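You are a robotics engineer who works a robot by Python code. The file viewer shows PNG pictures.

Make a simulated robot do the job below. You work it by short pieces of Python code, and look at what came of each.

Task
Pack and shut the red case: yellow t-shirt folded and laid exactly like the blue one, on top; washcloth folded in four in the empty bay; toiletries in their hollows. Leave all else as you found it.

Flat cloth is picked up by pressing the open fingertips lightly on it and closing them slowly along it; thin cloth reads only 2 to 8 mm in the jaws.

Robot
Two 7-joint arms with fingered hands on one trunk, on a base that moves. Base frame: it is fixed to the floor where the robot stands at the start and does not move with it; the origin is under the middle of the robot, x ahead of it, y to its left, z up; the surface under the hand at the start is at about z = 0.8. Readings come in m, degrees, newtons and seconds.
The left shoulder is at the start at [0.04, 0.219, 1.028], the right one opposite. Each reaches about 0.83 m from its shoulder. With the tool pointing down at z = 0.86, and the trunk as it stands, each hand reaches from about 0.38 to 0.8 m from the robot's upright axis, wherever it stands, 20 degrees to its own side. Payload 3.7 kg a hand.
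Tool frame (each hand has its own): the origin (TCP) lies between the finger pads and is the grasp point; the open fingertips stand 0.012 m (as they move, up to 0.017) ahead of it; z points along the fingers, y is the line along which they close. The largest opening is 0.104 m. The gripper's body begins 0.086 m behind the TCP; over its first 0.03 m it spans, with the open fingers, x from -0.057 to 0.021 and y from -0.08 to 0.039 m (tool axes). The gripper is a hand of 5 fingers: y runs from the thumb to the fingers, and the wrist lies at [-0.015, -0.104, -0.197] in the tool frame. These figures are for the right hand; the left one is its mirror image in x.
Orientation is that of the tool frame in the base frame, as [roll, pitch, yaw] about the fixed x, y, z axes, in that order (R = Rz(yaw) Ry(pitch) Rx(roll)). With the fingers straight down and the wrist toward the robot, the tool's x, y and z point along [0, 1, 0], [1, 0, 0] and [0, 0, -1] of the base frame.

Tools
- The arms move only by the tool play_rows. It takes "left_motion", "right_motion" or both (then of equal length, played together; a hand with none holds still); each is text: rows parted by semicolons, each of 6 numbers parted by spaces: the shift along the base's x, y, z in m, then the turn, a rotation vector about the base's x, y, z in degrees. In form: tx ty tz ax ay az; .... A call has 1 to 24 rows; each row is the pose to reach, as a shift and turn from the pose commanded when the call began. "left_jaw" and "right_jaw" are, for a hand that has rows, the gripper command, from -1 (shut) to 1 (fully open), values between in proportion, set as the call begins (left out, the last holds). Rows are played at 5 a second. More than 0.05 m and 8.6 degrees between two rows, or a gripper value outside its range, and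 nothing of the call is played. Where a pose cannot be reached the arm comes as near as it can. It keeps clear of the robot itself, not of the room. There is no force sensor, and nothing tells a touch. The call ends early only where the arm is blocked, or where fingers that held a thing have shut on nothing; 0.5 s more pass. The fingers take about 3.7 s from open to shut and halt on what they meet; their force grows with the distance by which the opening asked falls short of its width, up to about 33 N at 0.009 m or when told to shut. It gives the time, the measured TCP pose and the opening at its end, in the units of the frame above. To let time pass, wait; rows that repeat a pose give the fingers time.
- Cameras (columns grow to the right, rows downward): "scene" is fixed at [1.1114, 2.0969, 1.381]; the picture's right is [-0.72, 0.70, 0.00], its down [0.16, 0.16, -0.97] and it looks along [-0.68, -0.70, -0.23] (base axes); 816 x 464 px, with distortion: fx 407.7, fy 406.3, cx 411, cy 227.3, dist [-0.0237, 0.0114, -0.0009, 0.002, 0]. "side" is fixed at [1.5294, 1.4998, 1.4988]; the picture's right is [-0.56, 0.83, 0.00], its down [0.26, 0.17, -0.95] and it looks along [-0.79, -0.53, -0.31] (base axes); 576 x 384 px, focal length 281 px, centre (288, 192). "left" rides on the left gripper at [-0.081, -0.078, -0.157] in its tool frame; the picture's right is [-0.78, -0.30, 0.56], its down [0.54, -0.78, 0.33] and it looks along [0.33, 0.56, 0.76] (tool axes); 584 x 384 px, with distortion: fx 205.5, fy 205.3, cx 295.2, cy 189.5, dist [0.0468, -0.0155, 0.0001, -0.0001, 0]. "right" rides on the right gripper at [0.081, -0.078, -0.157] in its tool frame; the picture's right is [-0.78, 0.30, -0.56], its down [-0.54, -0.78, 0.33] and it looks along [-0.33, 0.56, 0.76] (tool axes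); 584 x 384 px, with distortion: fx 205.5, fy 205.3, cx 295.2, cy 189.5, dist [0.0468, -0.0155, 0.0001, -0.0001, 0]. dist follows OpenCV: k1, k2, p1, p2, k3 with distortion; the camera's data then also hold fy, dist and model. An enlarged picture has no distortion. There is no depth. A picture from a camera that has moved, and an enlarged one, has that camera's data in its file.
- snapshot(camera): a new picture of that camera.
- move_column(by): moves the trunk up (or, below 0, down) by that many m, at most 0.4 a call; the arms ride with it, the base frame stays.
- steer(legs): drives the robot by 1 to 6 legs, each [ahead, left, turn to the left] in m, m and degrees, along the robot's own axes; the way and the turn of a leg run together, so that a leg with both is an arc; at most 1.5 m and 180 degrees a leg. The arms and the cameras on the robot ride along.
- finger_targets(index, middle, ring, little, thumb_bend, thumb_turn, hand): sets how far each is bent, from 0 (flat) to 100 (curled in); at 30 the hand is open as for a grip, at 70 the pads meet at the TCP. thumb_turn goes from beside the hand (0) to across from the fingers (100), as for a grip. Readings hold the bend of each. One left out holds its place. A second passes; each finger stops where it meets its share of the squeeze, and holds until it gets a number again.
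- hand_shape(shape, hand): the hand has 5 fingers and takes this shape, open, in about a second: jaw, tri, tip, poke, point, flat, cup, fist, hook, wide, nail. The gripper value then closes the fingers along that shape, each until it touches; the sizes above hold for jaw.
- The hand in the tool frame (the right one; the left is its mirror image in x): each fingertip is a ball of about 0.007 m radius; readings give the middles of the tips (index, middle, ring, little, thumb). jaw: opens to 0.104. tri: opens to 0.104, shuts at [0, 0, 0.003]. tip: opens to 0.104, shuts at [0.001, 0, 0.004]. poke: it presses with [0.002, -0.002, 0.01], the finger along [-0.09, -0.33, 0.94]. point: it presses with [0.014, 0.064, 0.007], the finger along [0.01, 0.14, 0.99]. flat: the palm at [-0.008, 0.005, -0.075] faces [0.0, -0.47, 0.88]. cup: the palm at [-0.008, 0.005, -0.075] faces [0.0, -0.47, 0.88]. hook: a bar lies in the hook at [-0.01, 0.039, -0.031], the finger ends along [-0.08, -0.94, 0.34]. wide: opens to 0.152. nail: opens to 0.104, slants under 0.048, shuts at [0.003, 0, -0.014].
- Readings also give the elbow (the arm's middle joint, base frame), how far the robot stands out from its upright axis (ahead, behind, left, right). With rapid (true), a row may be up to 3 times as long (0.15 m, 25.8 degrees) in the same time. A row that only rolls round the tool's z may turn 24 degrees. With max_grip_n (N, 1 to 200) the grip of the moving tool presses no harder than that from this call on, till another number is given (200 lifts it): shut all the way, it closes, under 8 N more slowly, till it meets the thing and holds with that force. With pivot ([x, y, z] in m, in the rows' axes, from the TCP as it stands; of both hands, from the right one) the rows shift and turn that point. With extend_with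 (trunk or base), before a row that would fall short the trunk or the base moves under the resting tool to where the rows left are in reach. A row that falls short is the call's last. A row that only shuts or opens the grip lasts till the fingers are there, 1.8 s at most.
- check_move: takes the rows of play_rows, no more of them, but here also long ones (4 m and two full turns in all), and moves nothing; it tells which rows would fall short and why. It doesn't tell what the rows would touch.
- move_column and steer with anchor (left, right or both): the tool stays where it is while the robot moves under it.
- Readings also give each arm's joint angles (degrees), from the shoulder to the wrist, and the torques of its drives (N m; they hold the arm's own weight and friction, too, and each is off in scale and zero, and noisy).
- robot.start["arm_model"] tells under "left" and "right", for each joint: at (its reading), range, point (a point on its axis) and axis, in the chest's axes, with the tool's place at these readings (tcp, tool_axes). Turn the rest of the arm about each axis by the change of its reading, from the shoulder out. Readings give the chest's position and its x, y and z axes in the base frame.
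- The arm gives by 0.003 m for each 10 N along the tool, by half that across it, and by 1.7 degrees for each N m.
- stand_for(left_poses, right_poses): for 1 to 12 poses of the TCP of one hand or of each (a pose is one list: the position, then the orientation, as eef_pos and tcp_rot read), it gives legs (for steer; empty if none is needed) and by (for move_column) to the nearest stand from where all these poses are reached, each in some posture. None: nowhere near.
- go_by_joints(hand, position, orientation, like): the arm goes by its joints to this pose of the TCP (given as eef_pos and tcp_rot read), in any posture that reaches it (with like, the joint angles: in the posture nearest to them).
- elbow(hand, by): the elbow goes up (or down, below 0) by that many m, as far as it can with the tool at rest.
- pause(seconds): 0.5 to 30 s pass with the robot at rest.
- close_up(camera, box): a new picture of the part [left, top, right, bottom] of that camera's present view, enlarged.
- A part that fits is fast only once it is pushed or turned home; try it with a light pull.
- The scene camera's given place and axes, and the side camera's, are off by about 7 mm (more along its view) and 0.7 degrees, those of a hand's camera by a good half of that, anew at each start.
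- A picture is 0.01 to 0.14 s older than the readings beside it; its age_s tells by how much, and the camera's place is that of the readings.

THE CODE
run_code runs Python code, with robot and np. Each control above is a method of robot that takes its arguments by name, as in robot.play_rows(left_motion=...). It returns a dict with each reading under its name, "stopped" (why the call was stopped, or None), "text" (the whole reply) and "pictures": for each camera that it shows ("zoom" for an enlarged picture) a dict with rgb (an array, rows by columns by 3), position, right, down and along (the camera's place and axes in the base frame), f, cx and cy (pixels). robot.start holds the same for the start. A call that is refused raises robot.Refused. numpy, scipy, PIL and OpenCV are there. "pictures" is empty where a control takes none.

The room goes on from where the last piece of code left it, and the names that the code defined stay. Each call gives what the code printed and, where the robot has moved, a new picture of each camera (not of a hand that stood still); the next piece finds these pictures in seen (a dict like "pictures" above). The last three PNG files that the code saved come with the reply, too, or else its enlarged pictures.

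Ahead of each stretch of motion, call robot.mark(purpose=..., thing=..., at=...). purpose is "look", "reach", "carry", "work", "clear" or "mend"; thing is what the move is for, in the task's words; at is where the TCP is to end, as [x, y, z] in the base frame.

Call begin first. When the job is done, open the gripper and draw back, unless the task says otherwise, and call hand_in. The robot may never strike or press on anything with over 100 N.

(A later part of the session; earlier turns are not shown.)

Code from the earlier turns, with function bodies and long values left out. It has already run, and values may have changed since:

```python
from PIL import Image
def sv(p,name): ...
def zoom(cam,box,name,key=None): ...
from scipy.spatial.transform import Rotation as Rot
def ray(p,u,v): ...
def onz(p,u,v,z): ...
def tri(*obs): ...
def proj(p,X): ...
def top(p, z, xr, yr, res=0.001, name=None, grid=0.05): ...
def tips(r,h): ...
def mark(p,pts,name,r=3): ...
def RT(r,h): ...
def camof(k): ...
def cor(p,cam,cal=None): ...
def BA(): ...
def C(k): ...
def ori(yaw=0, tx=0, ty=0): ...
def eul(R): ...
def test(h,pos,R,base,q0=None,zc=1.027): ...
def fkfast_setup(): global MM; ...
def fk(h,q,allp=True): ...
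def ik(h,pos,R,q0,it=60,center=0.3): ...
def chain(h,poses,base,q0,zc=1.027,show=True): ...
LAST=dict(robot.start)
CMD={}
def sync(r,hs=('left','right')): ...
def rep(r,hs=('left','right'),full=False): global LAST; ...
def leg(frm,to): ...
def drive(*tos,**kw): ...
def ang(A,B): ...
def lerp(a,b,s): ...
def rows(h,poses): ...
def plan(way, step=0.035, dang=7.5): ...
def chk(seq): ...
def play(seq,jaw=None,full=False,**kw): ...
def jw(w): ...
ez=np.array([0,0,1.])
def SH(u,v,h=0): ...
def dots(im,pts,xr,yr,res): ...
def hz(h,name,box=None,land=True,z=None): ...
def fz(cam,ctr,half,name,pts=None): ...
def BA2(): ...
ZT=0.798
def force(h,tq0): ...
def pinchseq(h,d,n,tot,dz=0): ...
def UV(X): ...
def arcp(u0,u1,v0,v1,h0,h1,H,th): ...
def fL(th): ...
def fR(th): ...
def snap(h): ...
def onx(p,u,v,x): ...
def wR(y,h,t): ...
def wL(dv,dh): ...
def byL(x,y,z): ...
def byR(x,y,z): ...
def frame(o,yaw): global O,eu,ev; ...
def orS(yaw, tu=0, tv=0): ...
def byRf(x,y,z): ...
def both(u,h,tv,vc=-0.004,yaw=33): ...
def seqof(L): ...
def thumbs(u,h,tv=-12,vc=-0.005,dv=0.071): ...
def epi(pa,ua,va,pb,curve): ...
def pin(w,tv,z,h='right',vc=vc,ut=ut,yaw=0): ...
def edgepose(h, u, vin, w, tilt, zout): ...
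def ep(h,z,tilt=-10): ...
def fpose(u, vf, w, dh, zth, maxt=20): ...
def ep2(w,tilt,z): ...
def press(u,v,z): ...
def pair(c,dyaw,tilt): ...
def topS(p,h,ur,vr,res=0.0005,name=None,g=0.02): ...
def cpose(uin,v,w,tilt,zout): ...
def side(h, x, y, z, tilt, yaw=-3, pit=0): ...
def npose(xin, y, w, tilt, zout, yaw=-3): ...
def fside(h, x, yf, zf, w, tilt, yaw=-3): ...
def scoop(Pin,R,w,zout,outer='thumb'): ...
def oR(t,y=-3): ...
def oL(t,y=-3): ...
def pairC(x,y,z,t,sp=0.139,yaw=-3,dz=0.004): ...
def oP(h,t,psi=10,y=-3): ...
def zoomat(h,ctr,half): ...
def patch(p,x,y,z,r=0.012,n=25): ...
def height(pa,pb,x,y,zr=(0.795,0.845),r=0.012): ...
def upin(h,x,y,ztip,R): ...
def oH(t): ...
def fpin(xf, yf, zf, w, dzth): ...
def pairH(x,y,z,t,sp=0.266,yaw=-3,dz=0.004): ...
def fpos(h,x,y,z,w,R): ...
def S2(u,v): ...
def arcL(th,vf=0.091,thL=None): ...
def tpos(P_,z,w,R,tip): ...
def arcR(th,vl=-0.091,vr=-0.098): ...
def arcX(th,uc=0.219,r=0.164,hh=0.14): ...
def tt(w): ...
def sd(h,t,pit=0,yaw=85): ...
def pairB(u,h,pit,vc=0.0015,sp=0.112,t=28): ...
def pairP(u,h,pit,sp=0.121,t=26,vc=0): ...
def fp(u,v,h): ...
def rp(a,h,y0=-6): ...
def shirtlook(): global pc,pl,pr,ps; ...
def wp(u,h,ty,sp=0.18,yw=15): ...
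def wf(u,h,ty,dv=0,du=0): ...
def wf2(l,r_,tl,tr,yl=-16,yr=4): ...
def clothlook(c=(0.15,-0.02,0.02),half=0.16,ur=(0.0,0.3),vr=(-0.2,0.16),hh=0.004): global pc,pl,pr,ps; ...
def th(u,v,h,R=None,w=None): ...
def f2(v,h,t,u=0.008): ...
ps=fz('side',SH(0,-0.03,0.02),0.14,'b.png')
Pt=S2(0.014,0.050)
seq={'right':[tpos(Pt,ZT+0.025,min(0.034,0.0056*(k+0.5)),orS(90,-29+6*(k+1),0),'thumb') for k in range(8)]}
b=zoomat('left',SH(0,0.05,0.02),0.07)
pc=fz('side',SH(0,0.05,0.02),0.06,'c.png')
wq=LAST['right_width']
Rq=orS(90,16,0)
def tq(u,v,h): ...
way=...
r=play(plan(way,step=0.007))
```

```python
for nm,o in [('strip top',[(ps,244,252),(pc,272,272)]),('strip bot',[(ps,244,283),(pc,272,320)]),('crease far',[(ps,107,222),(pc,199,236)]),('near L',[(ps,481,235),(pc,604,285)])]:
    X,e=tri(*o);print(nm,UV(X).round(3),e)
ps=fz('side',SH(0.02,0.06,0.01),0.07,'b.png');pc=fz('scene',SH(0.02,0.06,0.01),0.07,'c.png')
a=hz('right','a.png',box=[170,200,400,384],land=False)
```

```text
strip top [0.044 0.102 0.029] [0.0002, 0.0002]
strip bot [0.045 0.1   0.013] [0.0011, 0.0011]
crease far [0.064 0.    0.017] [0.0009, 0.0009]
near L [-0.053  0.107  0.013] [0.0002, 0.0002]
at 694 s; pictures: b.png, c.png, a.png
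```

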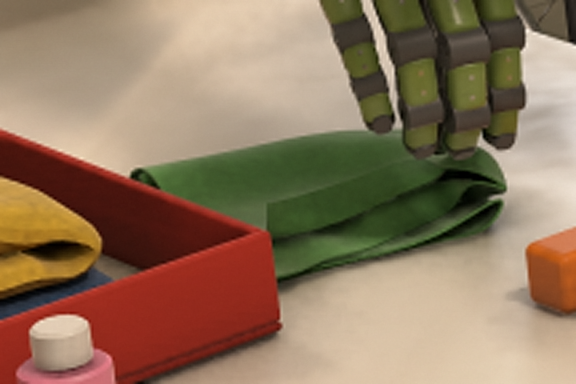

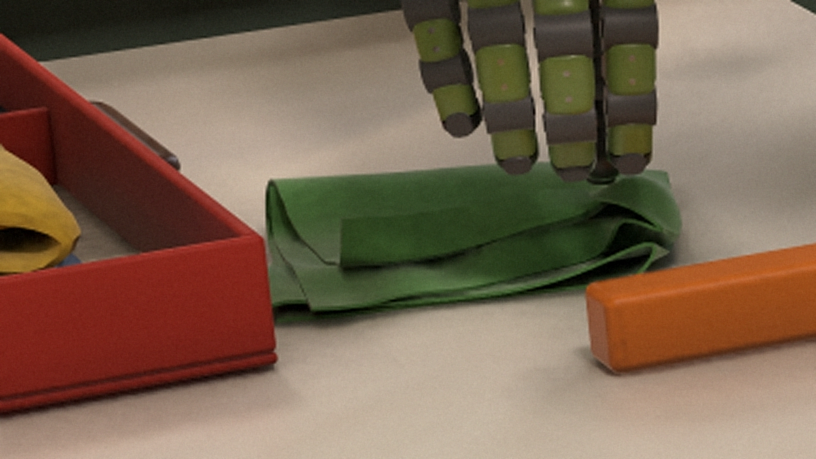

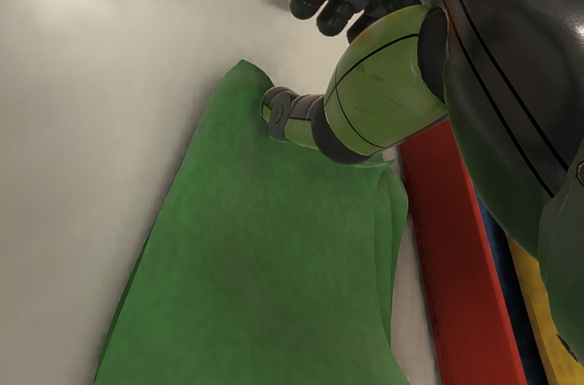

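```python
ps=fz('side',(0.58,-0.5,1.0),0.3,'b.png');pc=fz('scene',(0.58,-0.5,1.0),0.3,'c.png')
q=np.array(LAST['right_joint angles'])
Lr=[(SH(-0.035,0.06,0.09),orS(45,8,0)),(SH(-0.04,0.055,0.04),orS(0)),(SH(-0.04,0.055,0.008),orS(0,0,-10)),(SH(0.03,-0.03,0.16),orS(5,0,-15)),(np.array([0.52,-0.2,0.96]),ori(-4,0,-15))]
o=chain('right',Lr,LAST['robot x, y, heading'],q,1.157)
Lb=[(np.array([0.73,-0.275,0.94]),ori(-4,0,-15)),(np.array([0.72,-0.275,0.87]),ori(-4,0,-15)),(np.array([0.69,-0.275,0.82]),ori(-4,0,-10)),(np.array([0.68,-0.275,0.82]),ori(-4,0,0))]
Ll=[(np.array([0.5,0.2,1.0]),ori(-60)),(np.array([0.6,-0.1,0.95]),ori(-20)),(np.array([0.6,-0.27,0.83]),ori(-4)),(np.array([0.6,0.0,0.95]),ori(-20)),(np.array([0.754,0.215,0.82]),ori(-10)),(np.array([0.6,0.0,0.95]),ori(-30)),(np.array([0.54,-0.22,0.83]),ori(-48)),(np.array([0.54,-0.31,0.85]),ori(-48))]
for b in [(0.10,0.03,-5),(0.10,0.06,-15),(0.10,0.03,-20)]:
    print(b);chain('right',Lb,b,o[-1][0],1.157);chain('left',Ll,b,np.array(LAST['left_joint angles']),1.157)
```

```text
right [0.39 0.01 0.89] err 0.000 0.0 marg 37 [ 63.  26. -74. 107.  42. -65.  48.] elb [ 0.18 -0.34  1.03]
  right [0.39 0.01 0.84] err 0.000 0.0 marg 24 [ 76.  10. -98.  98.  39. -90. 104.] elb [ 0.23 -0.26  1.08]
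  right [0.39 0.01 0.81] err 0.000 0.0 marg 23 [  74.    7. -106.   98.   27.  -91.  113.] elb [ 0.23 -0.25  1.07]
  right [ 0.43 -0.09  0.96] err 0.000 0.0 marg 30 [  97.   27. -105.  113.   39.  -85.  100.] elb [ 0.21 -0.35  1.19]
  right [ 0.52 -0.2   0.96] err 0.000 0.0 marg 47 [ 90.  42. -97.  96.  41. -57.  72.] elb [ 0.16 -0.42  1.16]
(0.1, 0.03, -5)
  right [ 0.73 -0.28  0.94] err 0.000 0.0 marg 54 [ 85.  48. -92.  88.  45. -47.  59.] elb [ 0.33 -0.43  1.14]
  right [ 0.72 -0.28  0.87] err 0.000 0.0 marg 56 [ 74.  48. -89.  87.  34. -43.  64.] elb [ 0.32 -0.43  1.09]
  right [ 0.69 -0.28  0.82] err 0.000 0.0 marg 56 [ 68.  48. -87.  88.  34. -44.  63.] elb [ 0.31 -0.43  1.07]
  right [ 0.68 -0.28  0.82] err 0.000 0.0 marg 59 [ 71.  46. -87.  84.  50. -51.  51.] elb [ 0.33 -0.43  1.08]
  left [0.5 0.2 1. ] err 0.000 0.0 marg 16 [ 62.  71. -50. 127.  92. -69.  -1.] elb [0.3  0.53 1.11]
  left [ 0.6  -0.1   0.95] err 0.000 0.0 marg 31 [ 85.   8. -87.  92.  51. -79.  71.] elb [0.48 0.24 1.13]
  left [ 0.6  -0.27  0.83] err 0.137 10.8 marg 0 [ 71. -23. -90.  33.  36. -71.  77.] elb [0.42 0.08 1.06]
  left [0.6  0.   0.95] err 0.000 0.0 marg 37 [ 88.  26. -89. 107.  54. -76.  70.] elb [0.46 0.34 1.15]
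  left [0.75 0.22 0.82] err 0.000 0.0 marg 57 [ 74.  40. -90.  74.  57. -46.  41.] elb [0.42 0.41 1.09]
  left [0.6  0.   0.95] err 0.000 0.0 marg 37 [ 87.  29. -89. 106.  57. -69.  58.] elb [0.46 0.35 1.15]
  left [ 0.54 -0.22  0.83] err 0.000 0.0 marg 15 [ 71.  -7. -91.  74.  45. -59.  48.] elb [0.45 0.16 1.05]
  left [ 0.54 -0.31  0.85] err 0.045 3.6 marg 0 [ 73. -23. -90.  47.  50. -55.  40.] elb [0.42 0.08 1.07]
(0.1, 0.06, -15)
  right [ 0.73 -0.28  0.94] err 0.000 0.0 marg 54 [ 85.  34. -92.  74.  53. -41.  47.] elb [ 0.31 -0.39  1.13]
  right [ 0.72 -0.28  0.87] err 0.000 0.0 marg 57 [ 75.  34. -89.  73.  43. -38.  51.] elb [ 0.3  -0.39  1.09]
  right [ 0.69 -0.28  0.82] err 0.000 0.0 marg 58 [ 70.  35. -87.  75.  42. -39.  49.] elb [ 0.29 -0.39  1.07]
  right [ 0.68 -0.28  0.82] err 0.000 0.0 marg 54 [ 73.  32. -88.  69.  57. -47.  38.] elb [ 0.3  -0.38  1.08]
  left [0.5 0.2 1. ] err 0.000 0.0 marg 8 [ 55.  84. -44. 136.  92. -64.   6.] elb [0.32 0.55 1.14]
  left [ 0.6  -0.1   0.95] err 0.000 0.0 marg 31 [ 86.  15. -87.  96.  50. -83.  77.] elb [0.51 0.24 1.14]
  left [ 0.6  -0.27  0.83] err 0.078 6.2 marg 0 [ 73. -23. -90.  29.  38. -71.  80.] elb [0.42 0.05 1.07]
  left [0.6  0.   0.95] err 0.000 0.0 marg 31 [ 90.  34. -92. 112.  53. -78.  78.] elb [0.5  0.34 1.16]
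  left [0.75 0.22 0.82] err 0.000 0.0 marg 54 [ 74.  53. -92.  85.  51. -48.  53.] elb [0.45 0.44 1.1 ]
  left [0.6  0.   0.95] err 0.000 0.0 marg 31 [ 89.  36. -91. 112.  55. -72.  66.] elb [0.5  0.36 1.15]
  left [ 0.54 -0.22  0.83] err 0.000 0.0 marg 22 [ 73.  -1. -92.  77.  43. -60.  56.] elb [0.48 0.16 1.06]
  left [ 0.54 -0.31  0.85] err 0.000 0.0 marg 3 [ 74. -20. -89.  49.  49. -56.  46.] elb [0.44 0.07 1.08]
(0.1, 0.03, -20)
  right [ 0.73 -0.28  0.94] err 0.000 0.0 marg 46 [ 85.  24. -92.  70.  52. -42.  48.] elb [ 0.31 -0.39  1.13]
  right [ 0.72 -0.28  0.87] err 0.000 0.0 marg 46 [ 76.  24. -89.  69.  42. -39.  51.] elb [ 0.3  -0.39  1.08]
  right [ 0.69 -0.28  0.82] err 0.000 0.0 marg 47 [ 70.  25. -88.  70.  41. -41.  49.] elb [ 0.29 -0.39  1.06]
  right [ 0.68 -0.28  0.82] err 0.000 0.0 marg 44 [ 73.  22. -88.  65.  55. -49.  38.] elb [ 0.3  -0.38  1.07]
  left [0.5 0.2 1. ] err 0.000 0.0 marg 6 [ 53. 104. -49. 137. 103. -50.  -6.] elb [0.28 0.53 1.21]
  left [ 0.6  -0.1   0.95] err 0.000 0.0 marg 29 [ 85.  27. -86. 106.  50. -85.  79.] elb [0.53 0.24 1.13]
  left [ 0.6  -0.27  0.83] err 0.000 0.0 marg 10 [ 74. -12. -92.  53.  40. -79.  89.] elb [0.46 0.04 1.07]
  left [0.6  0.   0.95] err 0.000 0.0 marg 23 [ 91.  46. -93. 120.  53. -78.  79.] elb [0.51 0.34 1.16]
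  left [0.75 0.22 0.82] err 0.000 0.0 marg 53 [ 73.  65. -93.  89.  52. -44.  53.] elb [0.45 0.43 1.11]
  left [0.6  0.   0.95] err 0.000 0.0 marg 24 [ 88.  49. -90. 120.  55. -73.  66.] elb [0.5  0.36 1.15]
  left [ 0.54 -0.22  0.83] err 0.000 0.0 marg 33 [ 73.  11. -93.  89.  41. -63.  62.] elb [0.51 0.16 1.07]
  left [ 0.54 -0.31  0.85] err 0.000 0.0 marg 17 [ 74.  -6. -90.  67.  46. -61.  54.] elb [0.48 0.07 1.07]
at 694 s; pictures: b.png, c.png
```

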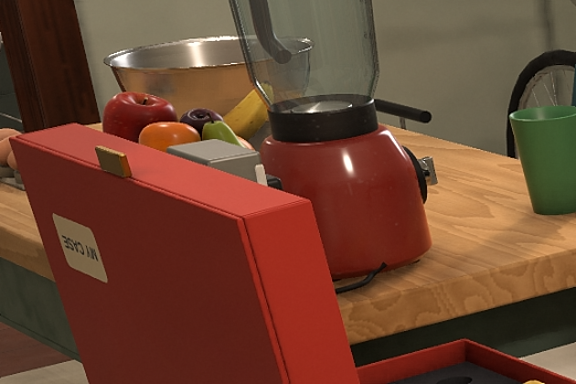

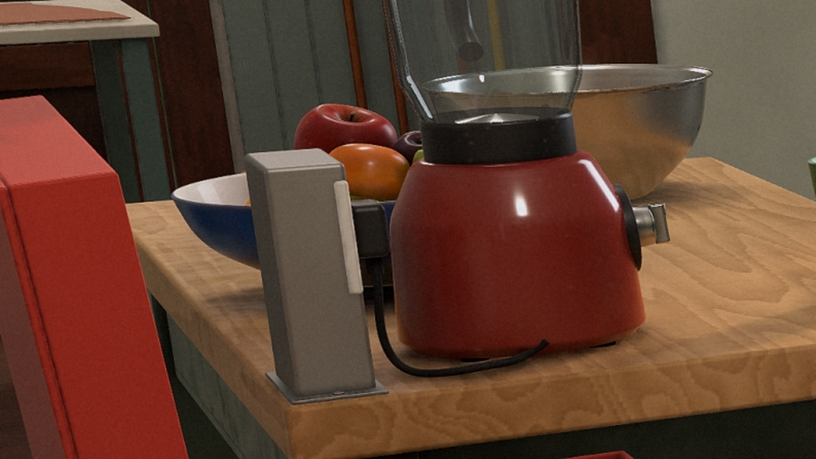

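```python
chain('left',[(np.array([0.38,0.26,0.97]),ori(-93)),(np.array([0.36,0.155,0.9]),ori(-93)),(np.array([0.36,0.155,0.82]),ori(-93))],LAST['robot x, y, heading'],np.array(LAST['left_joint angles']),1.157)
robot.mark(purpose='reach',thing='washcloth',at=SH(-0.04,0.055,0.01).tolist())
w0=0.052
way={'right':[(SH(-0.04,0.09,0.085),orS(72,12,0)),(SH(-0.045,0.055,0.075),orS(0,0,-3))],'left':[(np.array([0.425,0.22,0.995]),ori(-42)),(np.array([0.39,0.28,0.98]),ori(-85))]}
seq=plan(way,step=0.03);chk(seq)
r=play(seq,jaw={'right':jw(w0),'left':jw(0.05)})
clothlook((0,0.05,0.02),0.12,(-0.14,0.12),(-0.06,0.26),0.01)
```

```text
left [0.38 0.26 0.97] err 0.000 0.0 marg 32 [ 69.  63. -60.  93. 113. -83. -60.] elb [0.15 0.5  1.11]
  left [0.36 0.16 0.9 ] err 0.000 0.0 marg 42 [ 66.  55. -69. 102. 103. -67. -48.] elb [0.18 0.47 1.08]
  left [0.36 0.16 0.82] err 0.000 0.0 marg 47 [ 58.  52. -72.  97. 100. -60. -55.] elb [0.17 0.46 1.05]
every row is in reach
left fingertips at the last pose, as now bent (base frame): [[0.387, 0.242, 0.976], [0.404, 0.243, 0.976], [0.421, 0.245, 0.98], [0.436, 0.243, 0.993], [0.387, 0.317, 0.977]]
right fingertips at the last pose, as now bent (base frame): [[0.406, 0.01, 0.87], [0.401, -0.006, 0.87], [0.396, -0.022, 0.874], [0.393, -0.036, 0.886], [0.357, 0.018, 0.869]]
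t 697.9 stopped None base [-0.0914, 0.0236, -5.0] chest [-0.0897, 0.0265, 1.156]
  right [0.381  0.0117 0.873 ] d [0.7 0.6 0. ] da 0.3 w 0.0513 q [58, 8, -73, 102, 18, -106, 84] tq [13.02, -1.86, 6.29, 2.87, -0.46, -0.03, -0.08]
  left [0.3901 0.2798 0.9796] d [ 0.1 -0.2 -0.4] da 0.4 w 0.0494 q [60, 61, -44, 92, 107, -87, -52] tq [11.4, 3.3, 7.56, 2.16, 0.56, 0.58, 0.01]
at 698 s; pictures: scene, right, left, side, a.png, b.png, c.png
```

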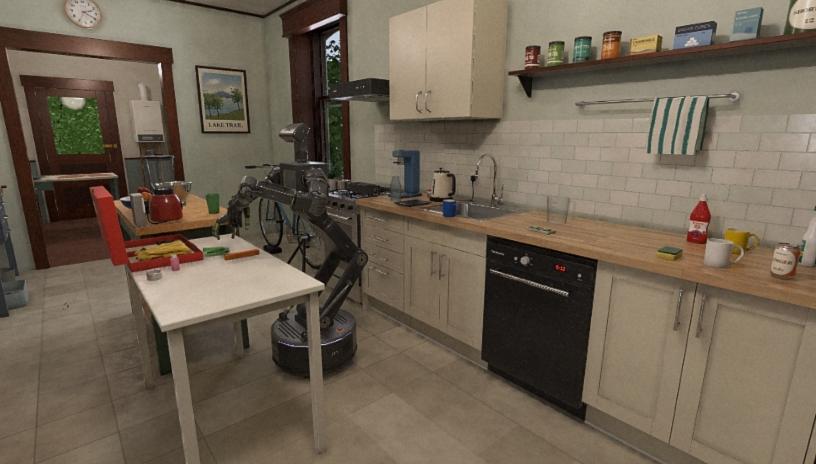

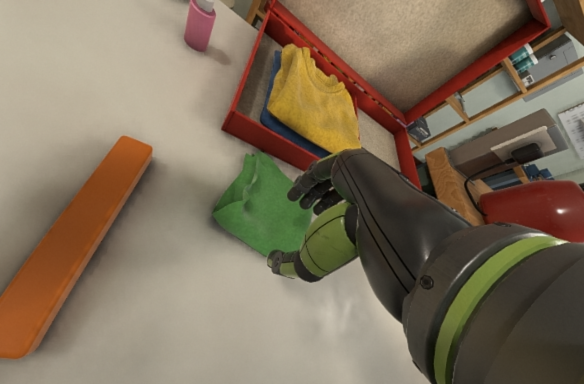

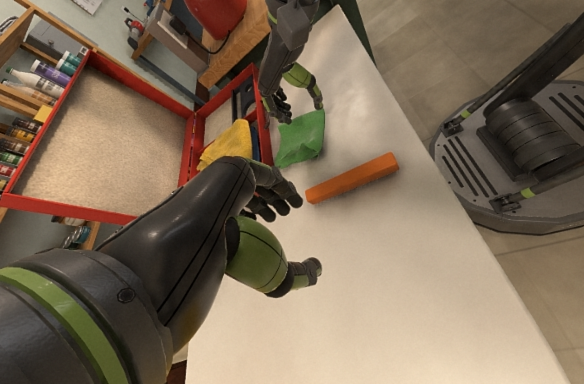

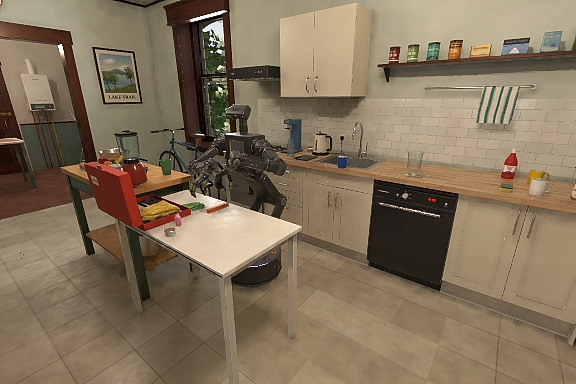

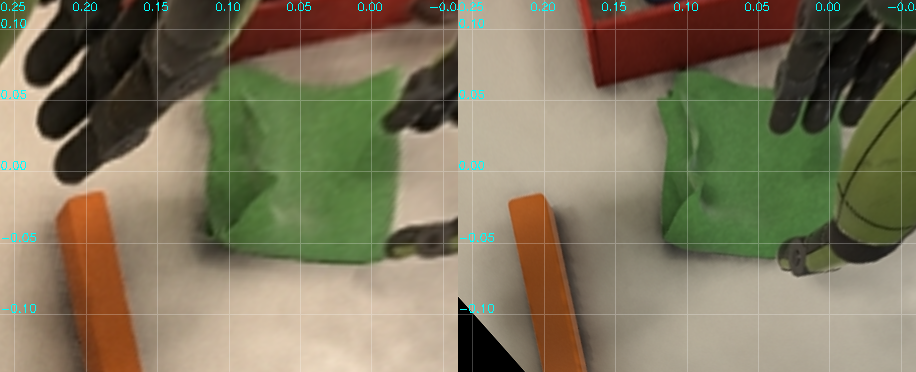

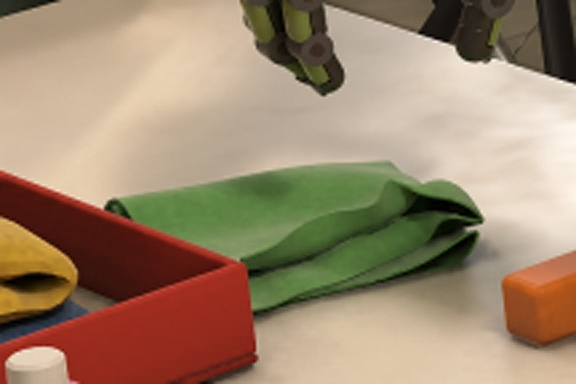

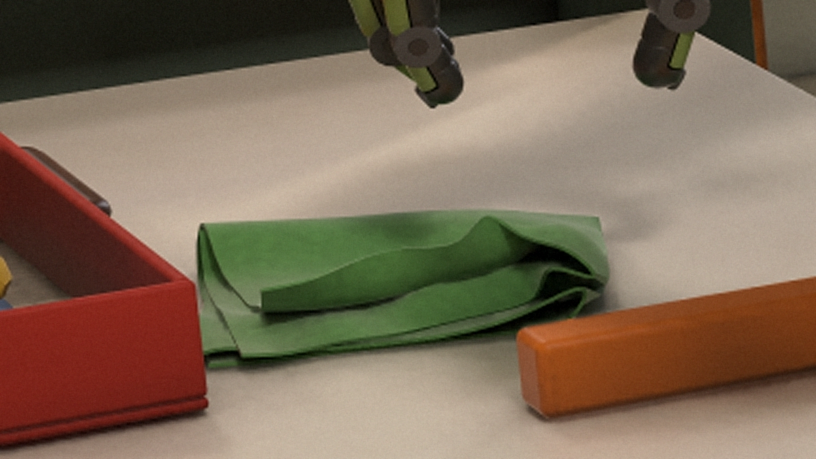

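```python
w0=0.051;YW=6;Rf=orS(YW,0,-1.5);Pin=S2(-0.007,0.060);Z0=0.8025
test={'right':[scoop(Pin,Rf,w0,Z0+0.03),scoop(Pin,Rf,w0,Z0),scoop(Pin,Rf,0.018,Z0),scoop(Pin,orS(YW,0,-12),0,Z0),(SH(-0.01,0.055,0.12),orS(YW,0,-12))]}
chk(test)
r=play(plan({'right':[scoop(Pin,Rf,w0,Z0+0.03),scoop(Pin,Rf,w0,Z0+0.006),scoop(Pin,Rf,w0,Z0)]},step=[0.02,0.009,0.003]))
dz=r['right_eef_pos'][2]-CMD['right'][0][2];print('dz',dz)
print([UV(t).round(4) for t in tips(LAST,'right')])
a=hz('right','a.png',box=[190,160,350,300],land=False)
pc=fz('scene',SH(0,0.05,0.02),0.10,'c.png')
```

```text
every row is in reach
right fingertips at the last pose, as now bent (base frame): [[0.448, 0.001, 0.921], [0.445, -0.016, 0.921], [0.441, -0.031, 0.925], [0.438, -0.046, 0.938], [0.382, 0.007, 0.908]]
t 699.6 stopped None base [-0.0914, 0.0236, -5.0] chest [-0.0903, 0.0262, 1.1559]
  right [0.3867 0.0117 0.8092] d [0.8 0.6 2.3] da 0.3 w 0.0516 q [53, 11, -76, 97, 15, -94, 80] tq [9.78, -1.99, 4.99, 2.79, 0.07, -0.11, -0.07]
dz 0.0023486006575257345
[array([-0.0062,  0.0662,  0.0091]), array([-0.0051,  0.0501,  0.0091]), array([-0.0031,  0.0345,  0.0128]), array([-0.0004,  0.0191,  0.0246]), array([-0.0726,  0.0541,  0.0077])]
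at 700 s; pictures: scene, right, side, a.png, c.png
```

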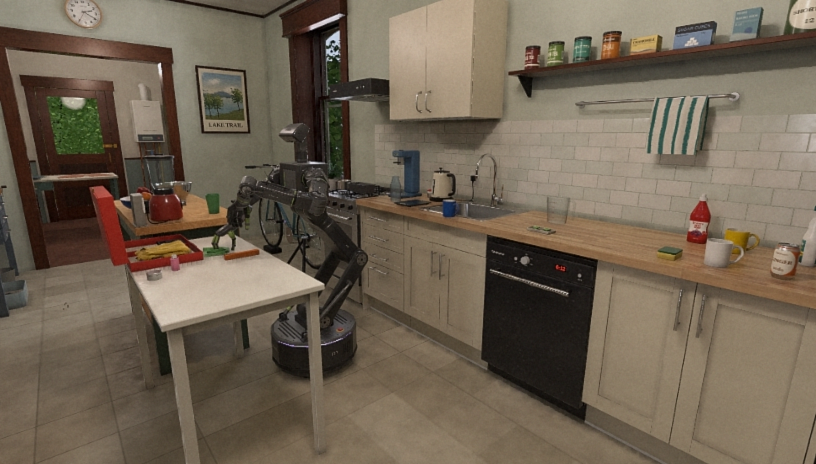

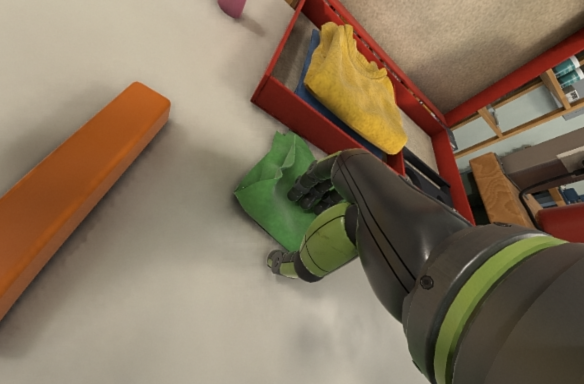

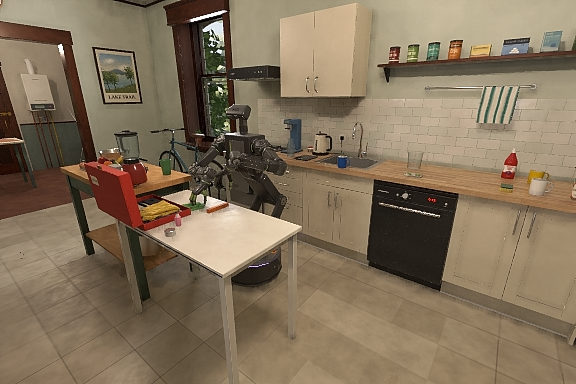

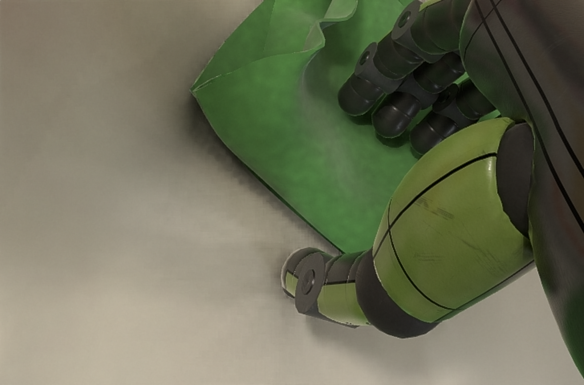

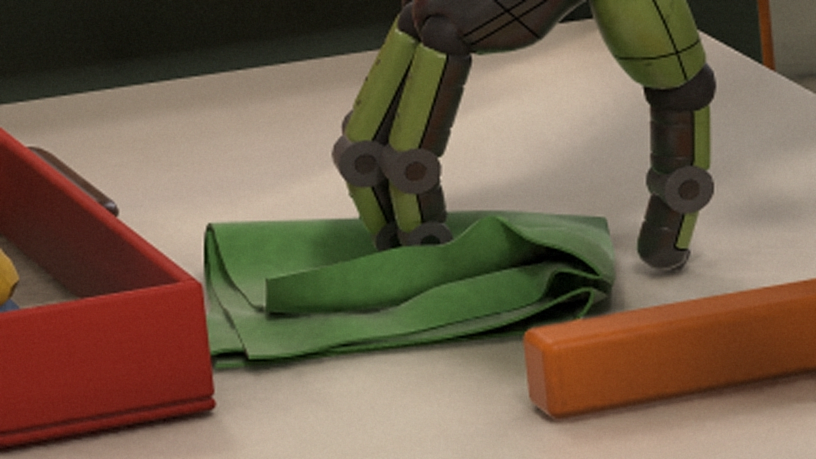

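```python
robot.mark(purpose='carry',thing='washcloth',at=[0.69,-0.275,0.82])
r=play({'right':[scoop(Pin,orS(YW,0,-1.5-0.5*k),max(0.018,w0-0.0056*(k+0.3)),Z0) for k in range(7)]},jaw={'right':jw(0.018)},full=True)
print([UV(t).round(4) for t in tips(LAST,'right')])
a=hz('right','a.png',box=[190,160,350,300],land=False)
pc=fz('scene',SH(0,0.05,0.02),0.10,'c.png')
```

```text
t 702.1 stopped None base [-0.0914, 0.0236, -5.0] chest [-0.0904, 0.0264, 1.1569]
  right [0.4029 0.0097 0.8097] d [0.9 1.6 2.4] da 0.2 w 0.0097 q [54, 11, -77, 95, 14, -91, 81] tq [10.49, -0.31, 5.03, 1.75, 0.0, -0.25, -0.14]
    bend [68.0, 67.0, 70.0, 70.0, 66.0, 100.0] tips [[0.0063, 0.0099, 0.0041], [-0.0111, 0.0115, 0.0039], [-0.0275, 0.007, 0.0004], [-0.0428, 0.009, -0.0127], [0.0, -0.01, 0.0014]] elbow [0.181, -0.259, 0.9751]
[array([-0.0134,  0.0674,  0.0084]), array([-0.0101,  0.0502,  0.0088]), array([-0.0131,  0.0334,  0.012 ]), array([-0.0106,  0.0184,  0.0253]), array([-0.0327,  0.0591,  0.0095])]
at 702 s; pictures: scene, right, side, a.png, c.png
```

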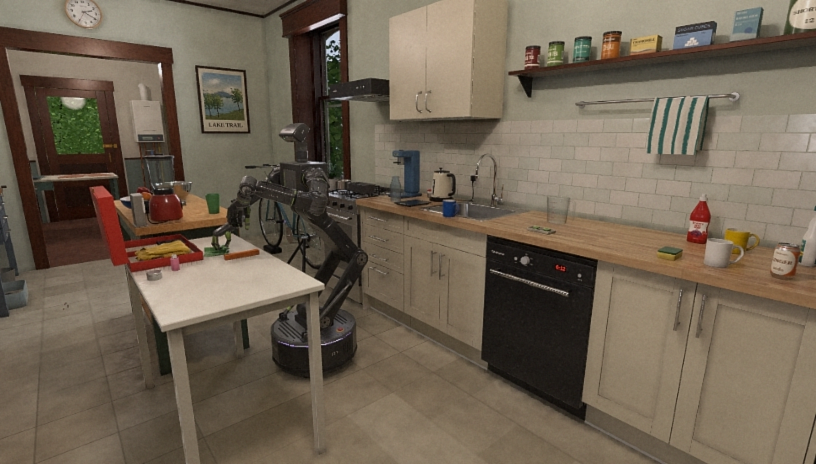

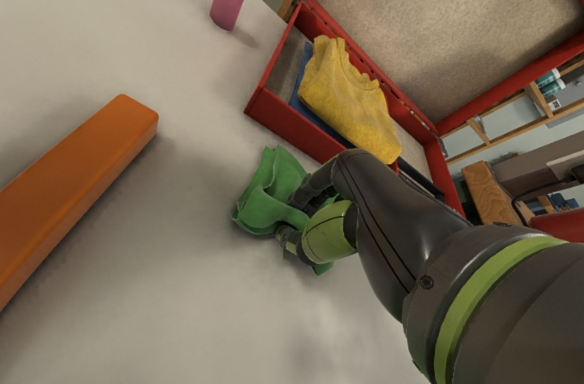

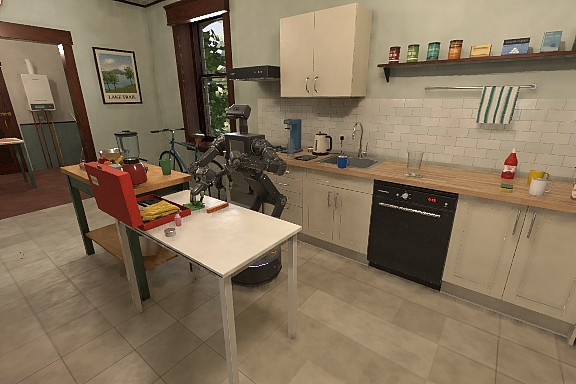

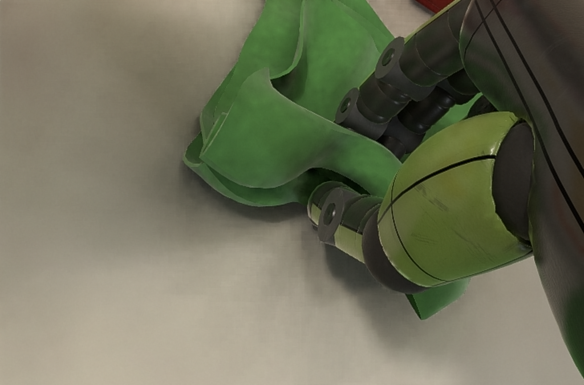

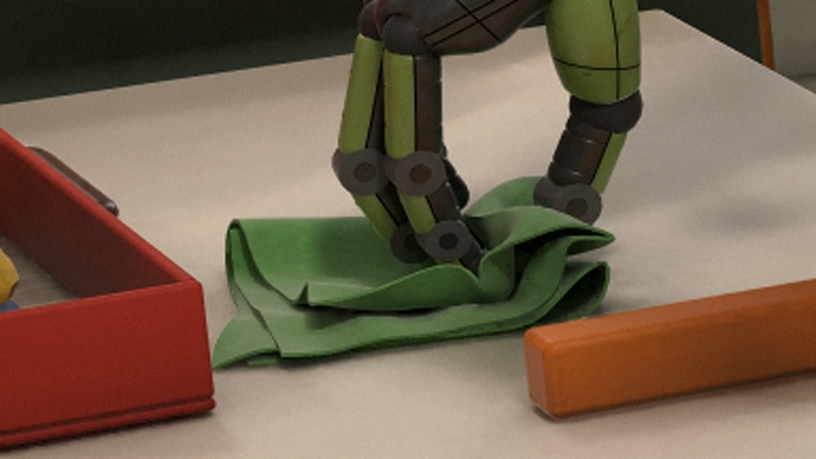

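```python
Pin2=S2(-0.011,0.060)
seq={'right':[scoop(Pin2,orS(YW,0,-t),w,Z0+0.0005) for t,w in [(7,0.012),(10,0.008),(12,0.003),(13,0),(13,0),(13,0)]]}
r=play(seq,jaw={'right':-1},full=True)
c=UV(CMD['right'][0]);print(c)
r=play(plan({'right':[(SH(c[0],c[1],0.02),orS(YW,0,-13)),(SH(c[0],c[1]-0.003,0.05),orS(YW,0,-15))]},step=[0.005,0.008]),full=True)
a=hz('right','a.png',box=[170,110,375,310],land=False)
ps=fz('side',SH(0,0.05,0.03),0.11,'b.png');pc=fz('scene',SH(0,0.05,0.03),0.11,'c.png')
```

```text
t 703.9 stopped None base [-0.0914, 0.0236, -5.0] chest [-0.0903, 0.0265, 1.1568]
  right [0.4075 0.0093 0.8098] d [0.9 1.6 1.8] da 0.2 w 0.0027 q [53, 10, -82, 96, 4, -92, 84] tq [10.57, -1.49, 5.04, 3.1, -0.1, -0.23, -0.13]
    bend [69.0, 68.0, 71.0, 71.0, 69.0, 100.0] tips [[0.0054, 0.0084, 0.0036], [-0.0117, 0.0089, 0.0038], [-0.0282, 0.0039, 0.0003], [-0.0422, 0.0053, -0.0115], [-0.0004, -0.0048, 0.0011]] elbow [0.1781, -0.2571, 0.9702]
[-0.0188  0.0592  0.01  ]
t 705.7 stopped None base [-0.0914, 0.0236, -5.0] chest [-0.0896, 0.0264, 1.1563]
  right [0.4063 0.0052 0.8481] d [0.6 0.3 0.1] da 0.3 w 0.0016 q [56, 11, -80, 102, 5, -97, 83] tq [13.16, -2.54, 6.92, 3.64, -0.72, -0.07, -0.18]
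    bend [68.0, 68.0, 71.0, 71.0, 69.0, 100.0] tips [[0.0068, 0.0086, 0.0042], [-0.0117, 0.0089, 0.0038], [-0.0267, 0.0025, -0.0006], [-0.0432, 0.0041, -0.0126], [0.0013, -0.0027, 0.0011]] elbow [0.1872, -0.2619, 0.9839]
at 706 s; pictures: scene, right, side, a.png, b.png, c.png
```

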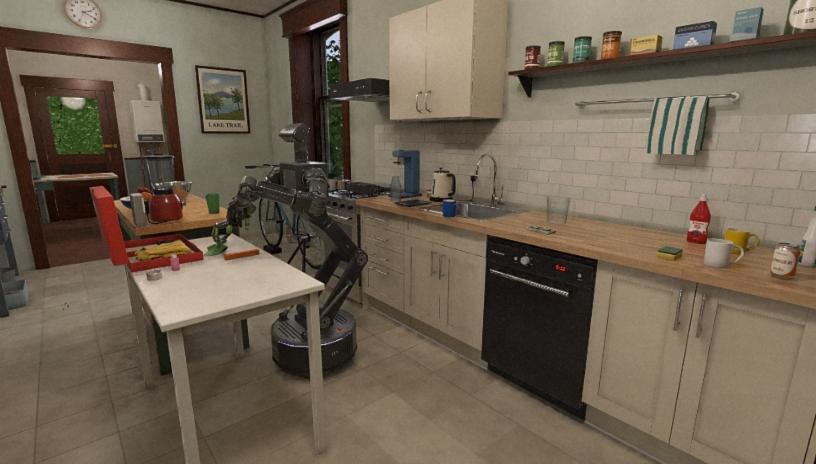

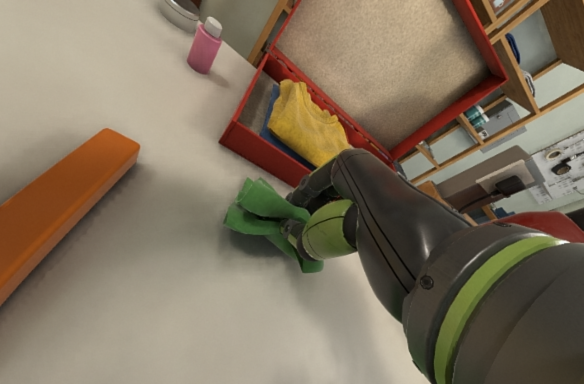

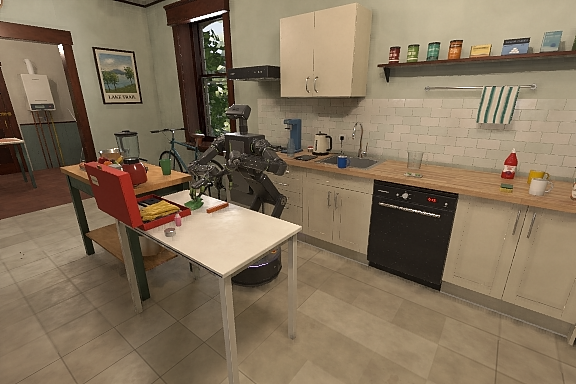

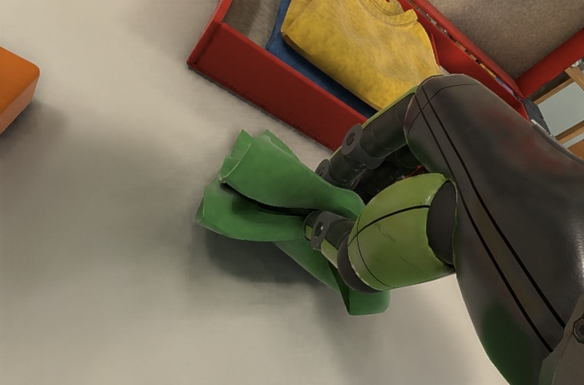

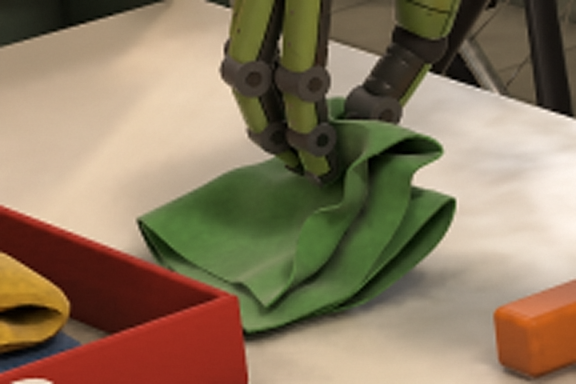

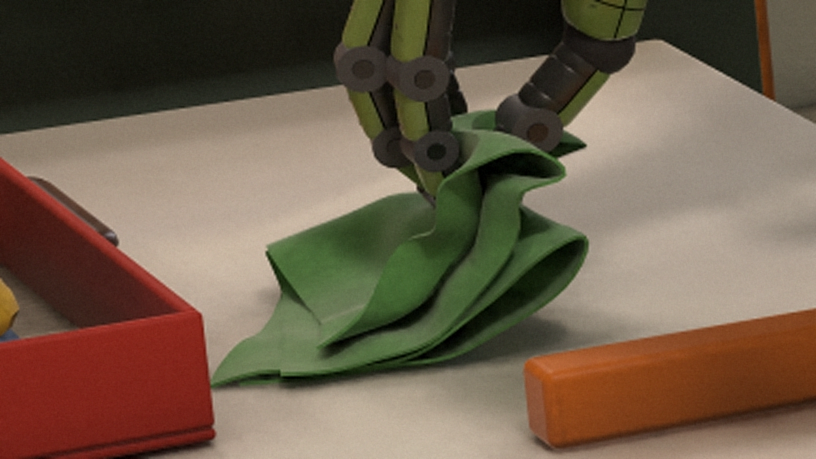

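```python
seq=plan({'right':[(SH(c[0]+0.012,c[1]-0.012,0.085),orS(YW+2,0,-17)),(SH(c[0]+0.025,c[1]-0.04,0.13),orS(YW+5,0,-20))]},step=[0.009,0.012]);chk(seq)
r=play(seq,full=True)
a=hz('right','a.png',box=[170,110,375,310],land=False)
ctr=CMD['right'][0]-ez*0.04
ps=fz('side',ctr,0.11,'b.png');pc=fz('scene',ctr,0.11,'c.png')
```

```text
every row is in reach
right fingertips at the last pose, as now bent (base frame): [[0.43, -0.032, 0.927], [0.428, -0.051, 0.928], [0.419, -0.065, 0.93], [0.415, -0.08, 0.943], [0.417, -0.037, 0.926]]
t 708.3 stopped None base [-0.0914, 0.0236, -5.0] chest [-0.0898, 0.0257, 1.1569]
  right [ 0.4202 -0.0376  0.9283] d [1.1 0.1 0.3] da 0.4 w 0.0014 q [63, 19, -76, 112, 10, -98, 75] tq [13.58, -1.47, 6.99, 1.92, -0.67, -0.08, -0.07]
    bend [68.0, 68.0, 71.0, 71.0, 70.0, 100.0] tips [[0.0068, 0.0086, 0.0042], [-0.0117, 0.0089, 0.0038], [-0.0267, 0.0025, -0.0006], [-0.0432, 0.0041, -0.0126], [0.0013, -0.0027, 0.0011]] elbow [0.1951, -0.306, 1.0231]
at 709 s; pictures: scene, right, side, a.png, b.png, c.png
```

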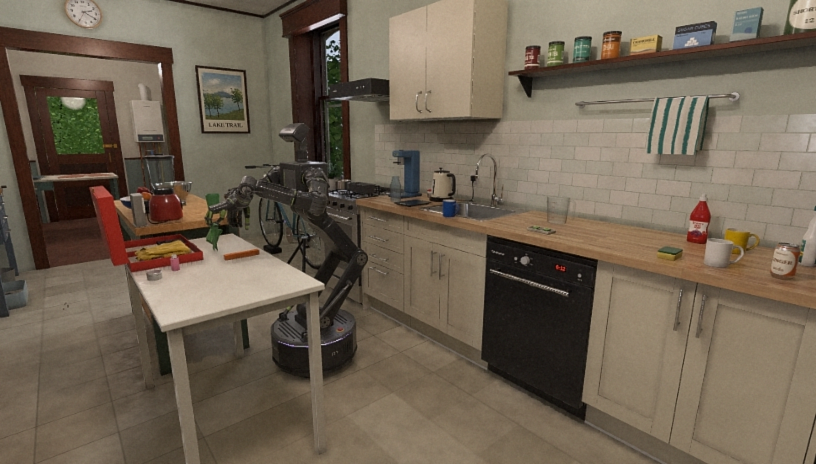

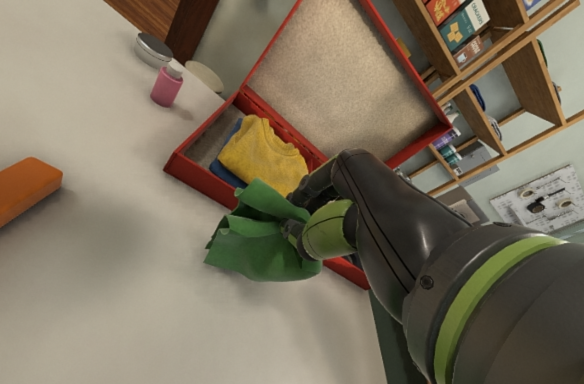

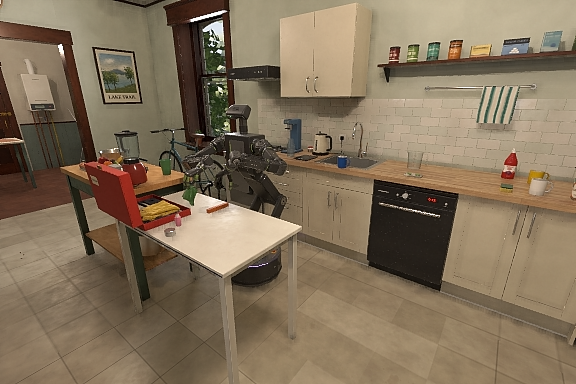

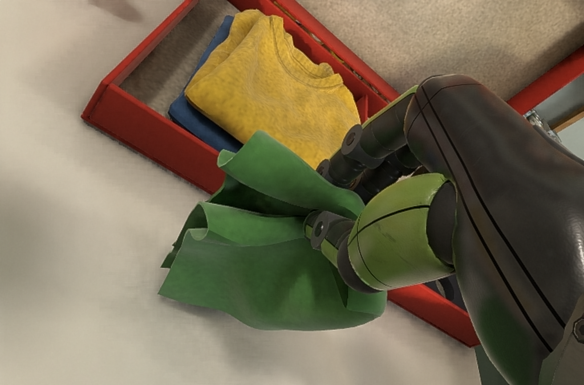

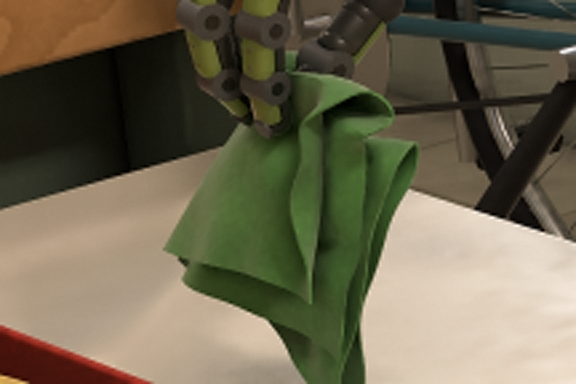

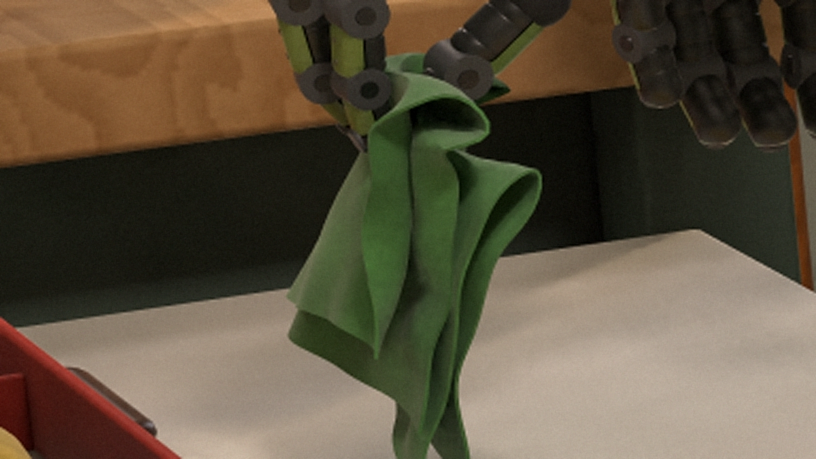

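```python
ctr=CMD['right'][0]-ez*0.06
ps=fz('side',ctr,0.14,'b.png');pc=fz('scene',ctr,0.16,'c.png')
a=zoomat('left',ctr,0.13);Image.fromarray(a['rgb']).save('a.png')
```

```text
at 709 s; pictures: b.png, c.png, a.png
```

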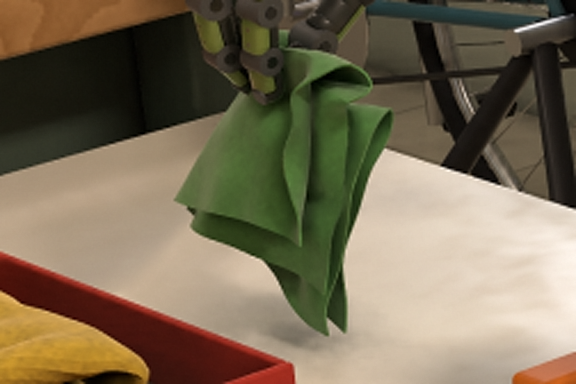

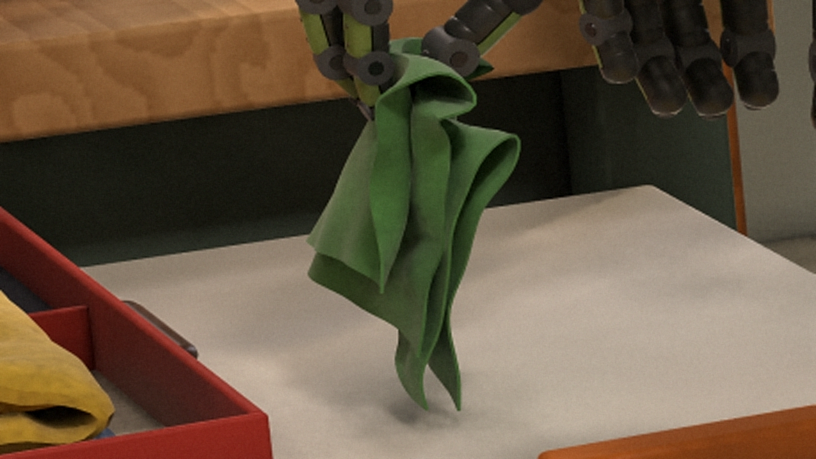

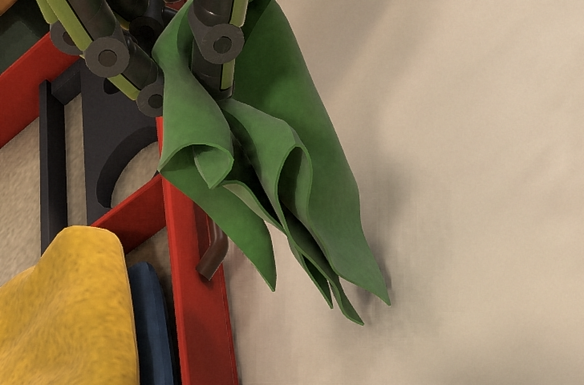

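```python
T=np.array(LAST['right_eef_pos']);Rz_=Rot.from_euler('z',-16.6+YW+5,degrees=True).as_matrix()
for nm,o in [('L1 farleft',[(ps,301,246),(pc,381,293)]),('L2 farleft',[(ps,324,292),(pc,422,358)]),('L3',[(ps,327,335),(pc,428,410)]),('L4',[(ps,346,333),(pc,460,411)]),('crease far 1',[(ps,175,199),(pc,307,240)]),('crease far 2',[(ps,190,225),(pc,308,275)]),('top nearleft',[(ps,372,88),(pc,476,100)]),('bot nearleft',[(ps,391,112),(pc,520,142)])]:
    X,e=tri(*o);print(nm,(Rz_.T@(X-T)).round(3),round(np.linalg.norm(X-T),3),e)
```

```text
L1 farleft [ 0.024  0.046 -0.069] 0.086 [0.0, 0.0]
L2 farleft [ 0.01   0.036 -0.1  ] 0.107 [0.0004, 0.0004]
L3 [ 0.009  0.033 -0.123] 0.127 [0.0001, 0.0001]
L4 [-0.003  0.03  -0.126] 0.13 [0.0002, 0.0002]
crease far 1 [ 0.027 -0.061 -0.069] 0.096 [0.0002, 0.0002]
crease far 2 [ 0.032 -0.042 -0.078] 0.094 [0.0011, 0.0011]
top nearleft [-0.013  0.062  0.005] 0.064 [0.0011, 0.0011]
bot nearleft [-0.032  0.045 -0.016] 0.057 [0.0, 0.0]
at 709 s; pictures: none, as the robot has not moved
```

```python
ps=fz('side',(0.36,0.155,0.81),0.12,'b.png');pc=fz('scene',(0.36,0.155,0.81),0.12,'c.png')
pl=zoomat('left',(0.36,0.155,0.82),0.13);Image.fromarray(pl['rgb']).save('a.png')
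```

```text
at 709 s; pictures: b.png, c.png, a.png
```

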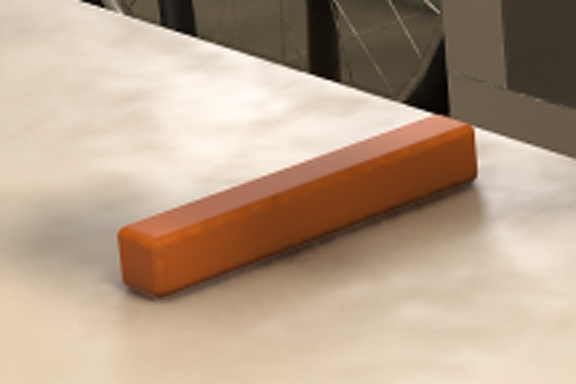

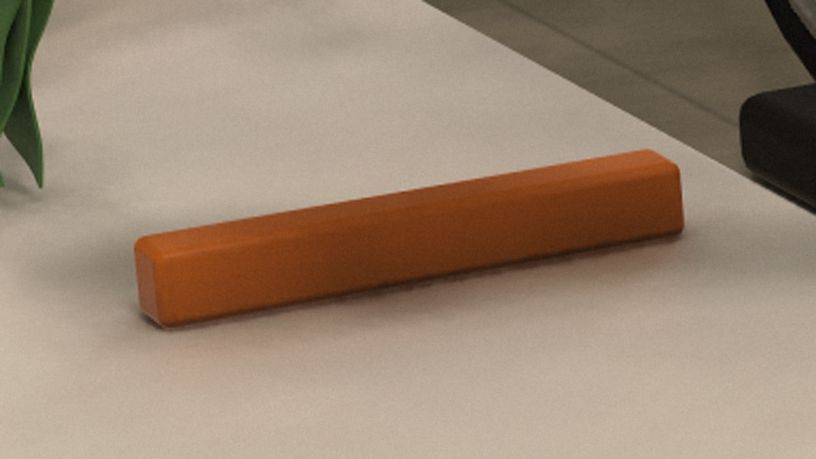

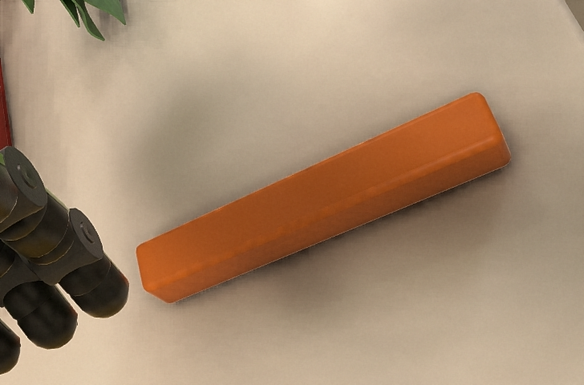

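```python
from scipy.optimize import least_squares
for nm,o in [('far-left top',[(ps,157,237),(pc,161,253)]),('far-right top',[(ps,116,230),(pc,134,238)]),('near-left top',[(ps,474,124),(pc,680,166)]),('near-right top',[(ps,438,113),(pc,650,147)]),('far-left bot',[(ps,159,298),(pc,165,330)]),('near-left bot',[(ps,479,179),(pc,685,236)])]:
    X,e=tri(*o);print(nm,X.round(4),e)
for nm,uv,z in [('far-right top',(134,248),0.823),('near-right top',(480,89),0.823),('far-left bot',(168,305),0.798),('near-left bot',(513,163),0.798)]: print('L',nm,onz(pl,*uv,z).round(4))
ps2=fz('side',(0.58,-0.27,0.82),0.11,'b.png');pc2=fz('scene',(0.58,-0.27,0.82),0.11,'c.png')
pl2=zoomat('left',(0.62,-0.27,0.82),0.16);Image.fromarray(pl2['rgb']).save('a.png')
```

```text
far-left top [0.444  0.1668 0.8236] [0.0006, 0.0006]
far-right top [0.4436 0.1425 0.8221] [0.0004, 0.0004]
near-left top [0.2811 0.1763 0.822 ] [0.0003, 0.0003]
near-right top [0.2825 0.1569 0.824 ] [0.0004, 0.0004]
far-left bot [0.4446 0.1653 0.7979] [0.0002, 0.0002]
near-left bot [0.2821 0.178  0.7982] [0.0, 0.0]
L far-right top [0.4423 0.1406 0.823 ]
L near-right top [0.2759 0.1539 0.823 ]
L far-left bot [0.4442 0.1638 0.798 ]
L near-left bot [0.2783 0.1777 0.798 ]
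at 709 s; pictures: b.png, c.png, a.png
```

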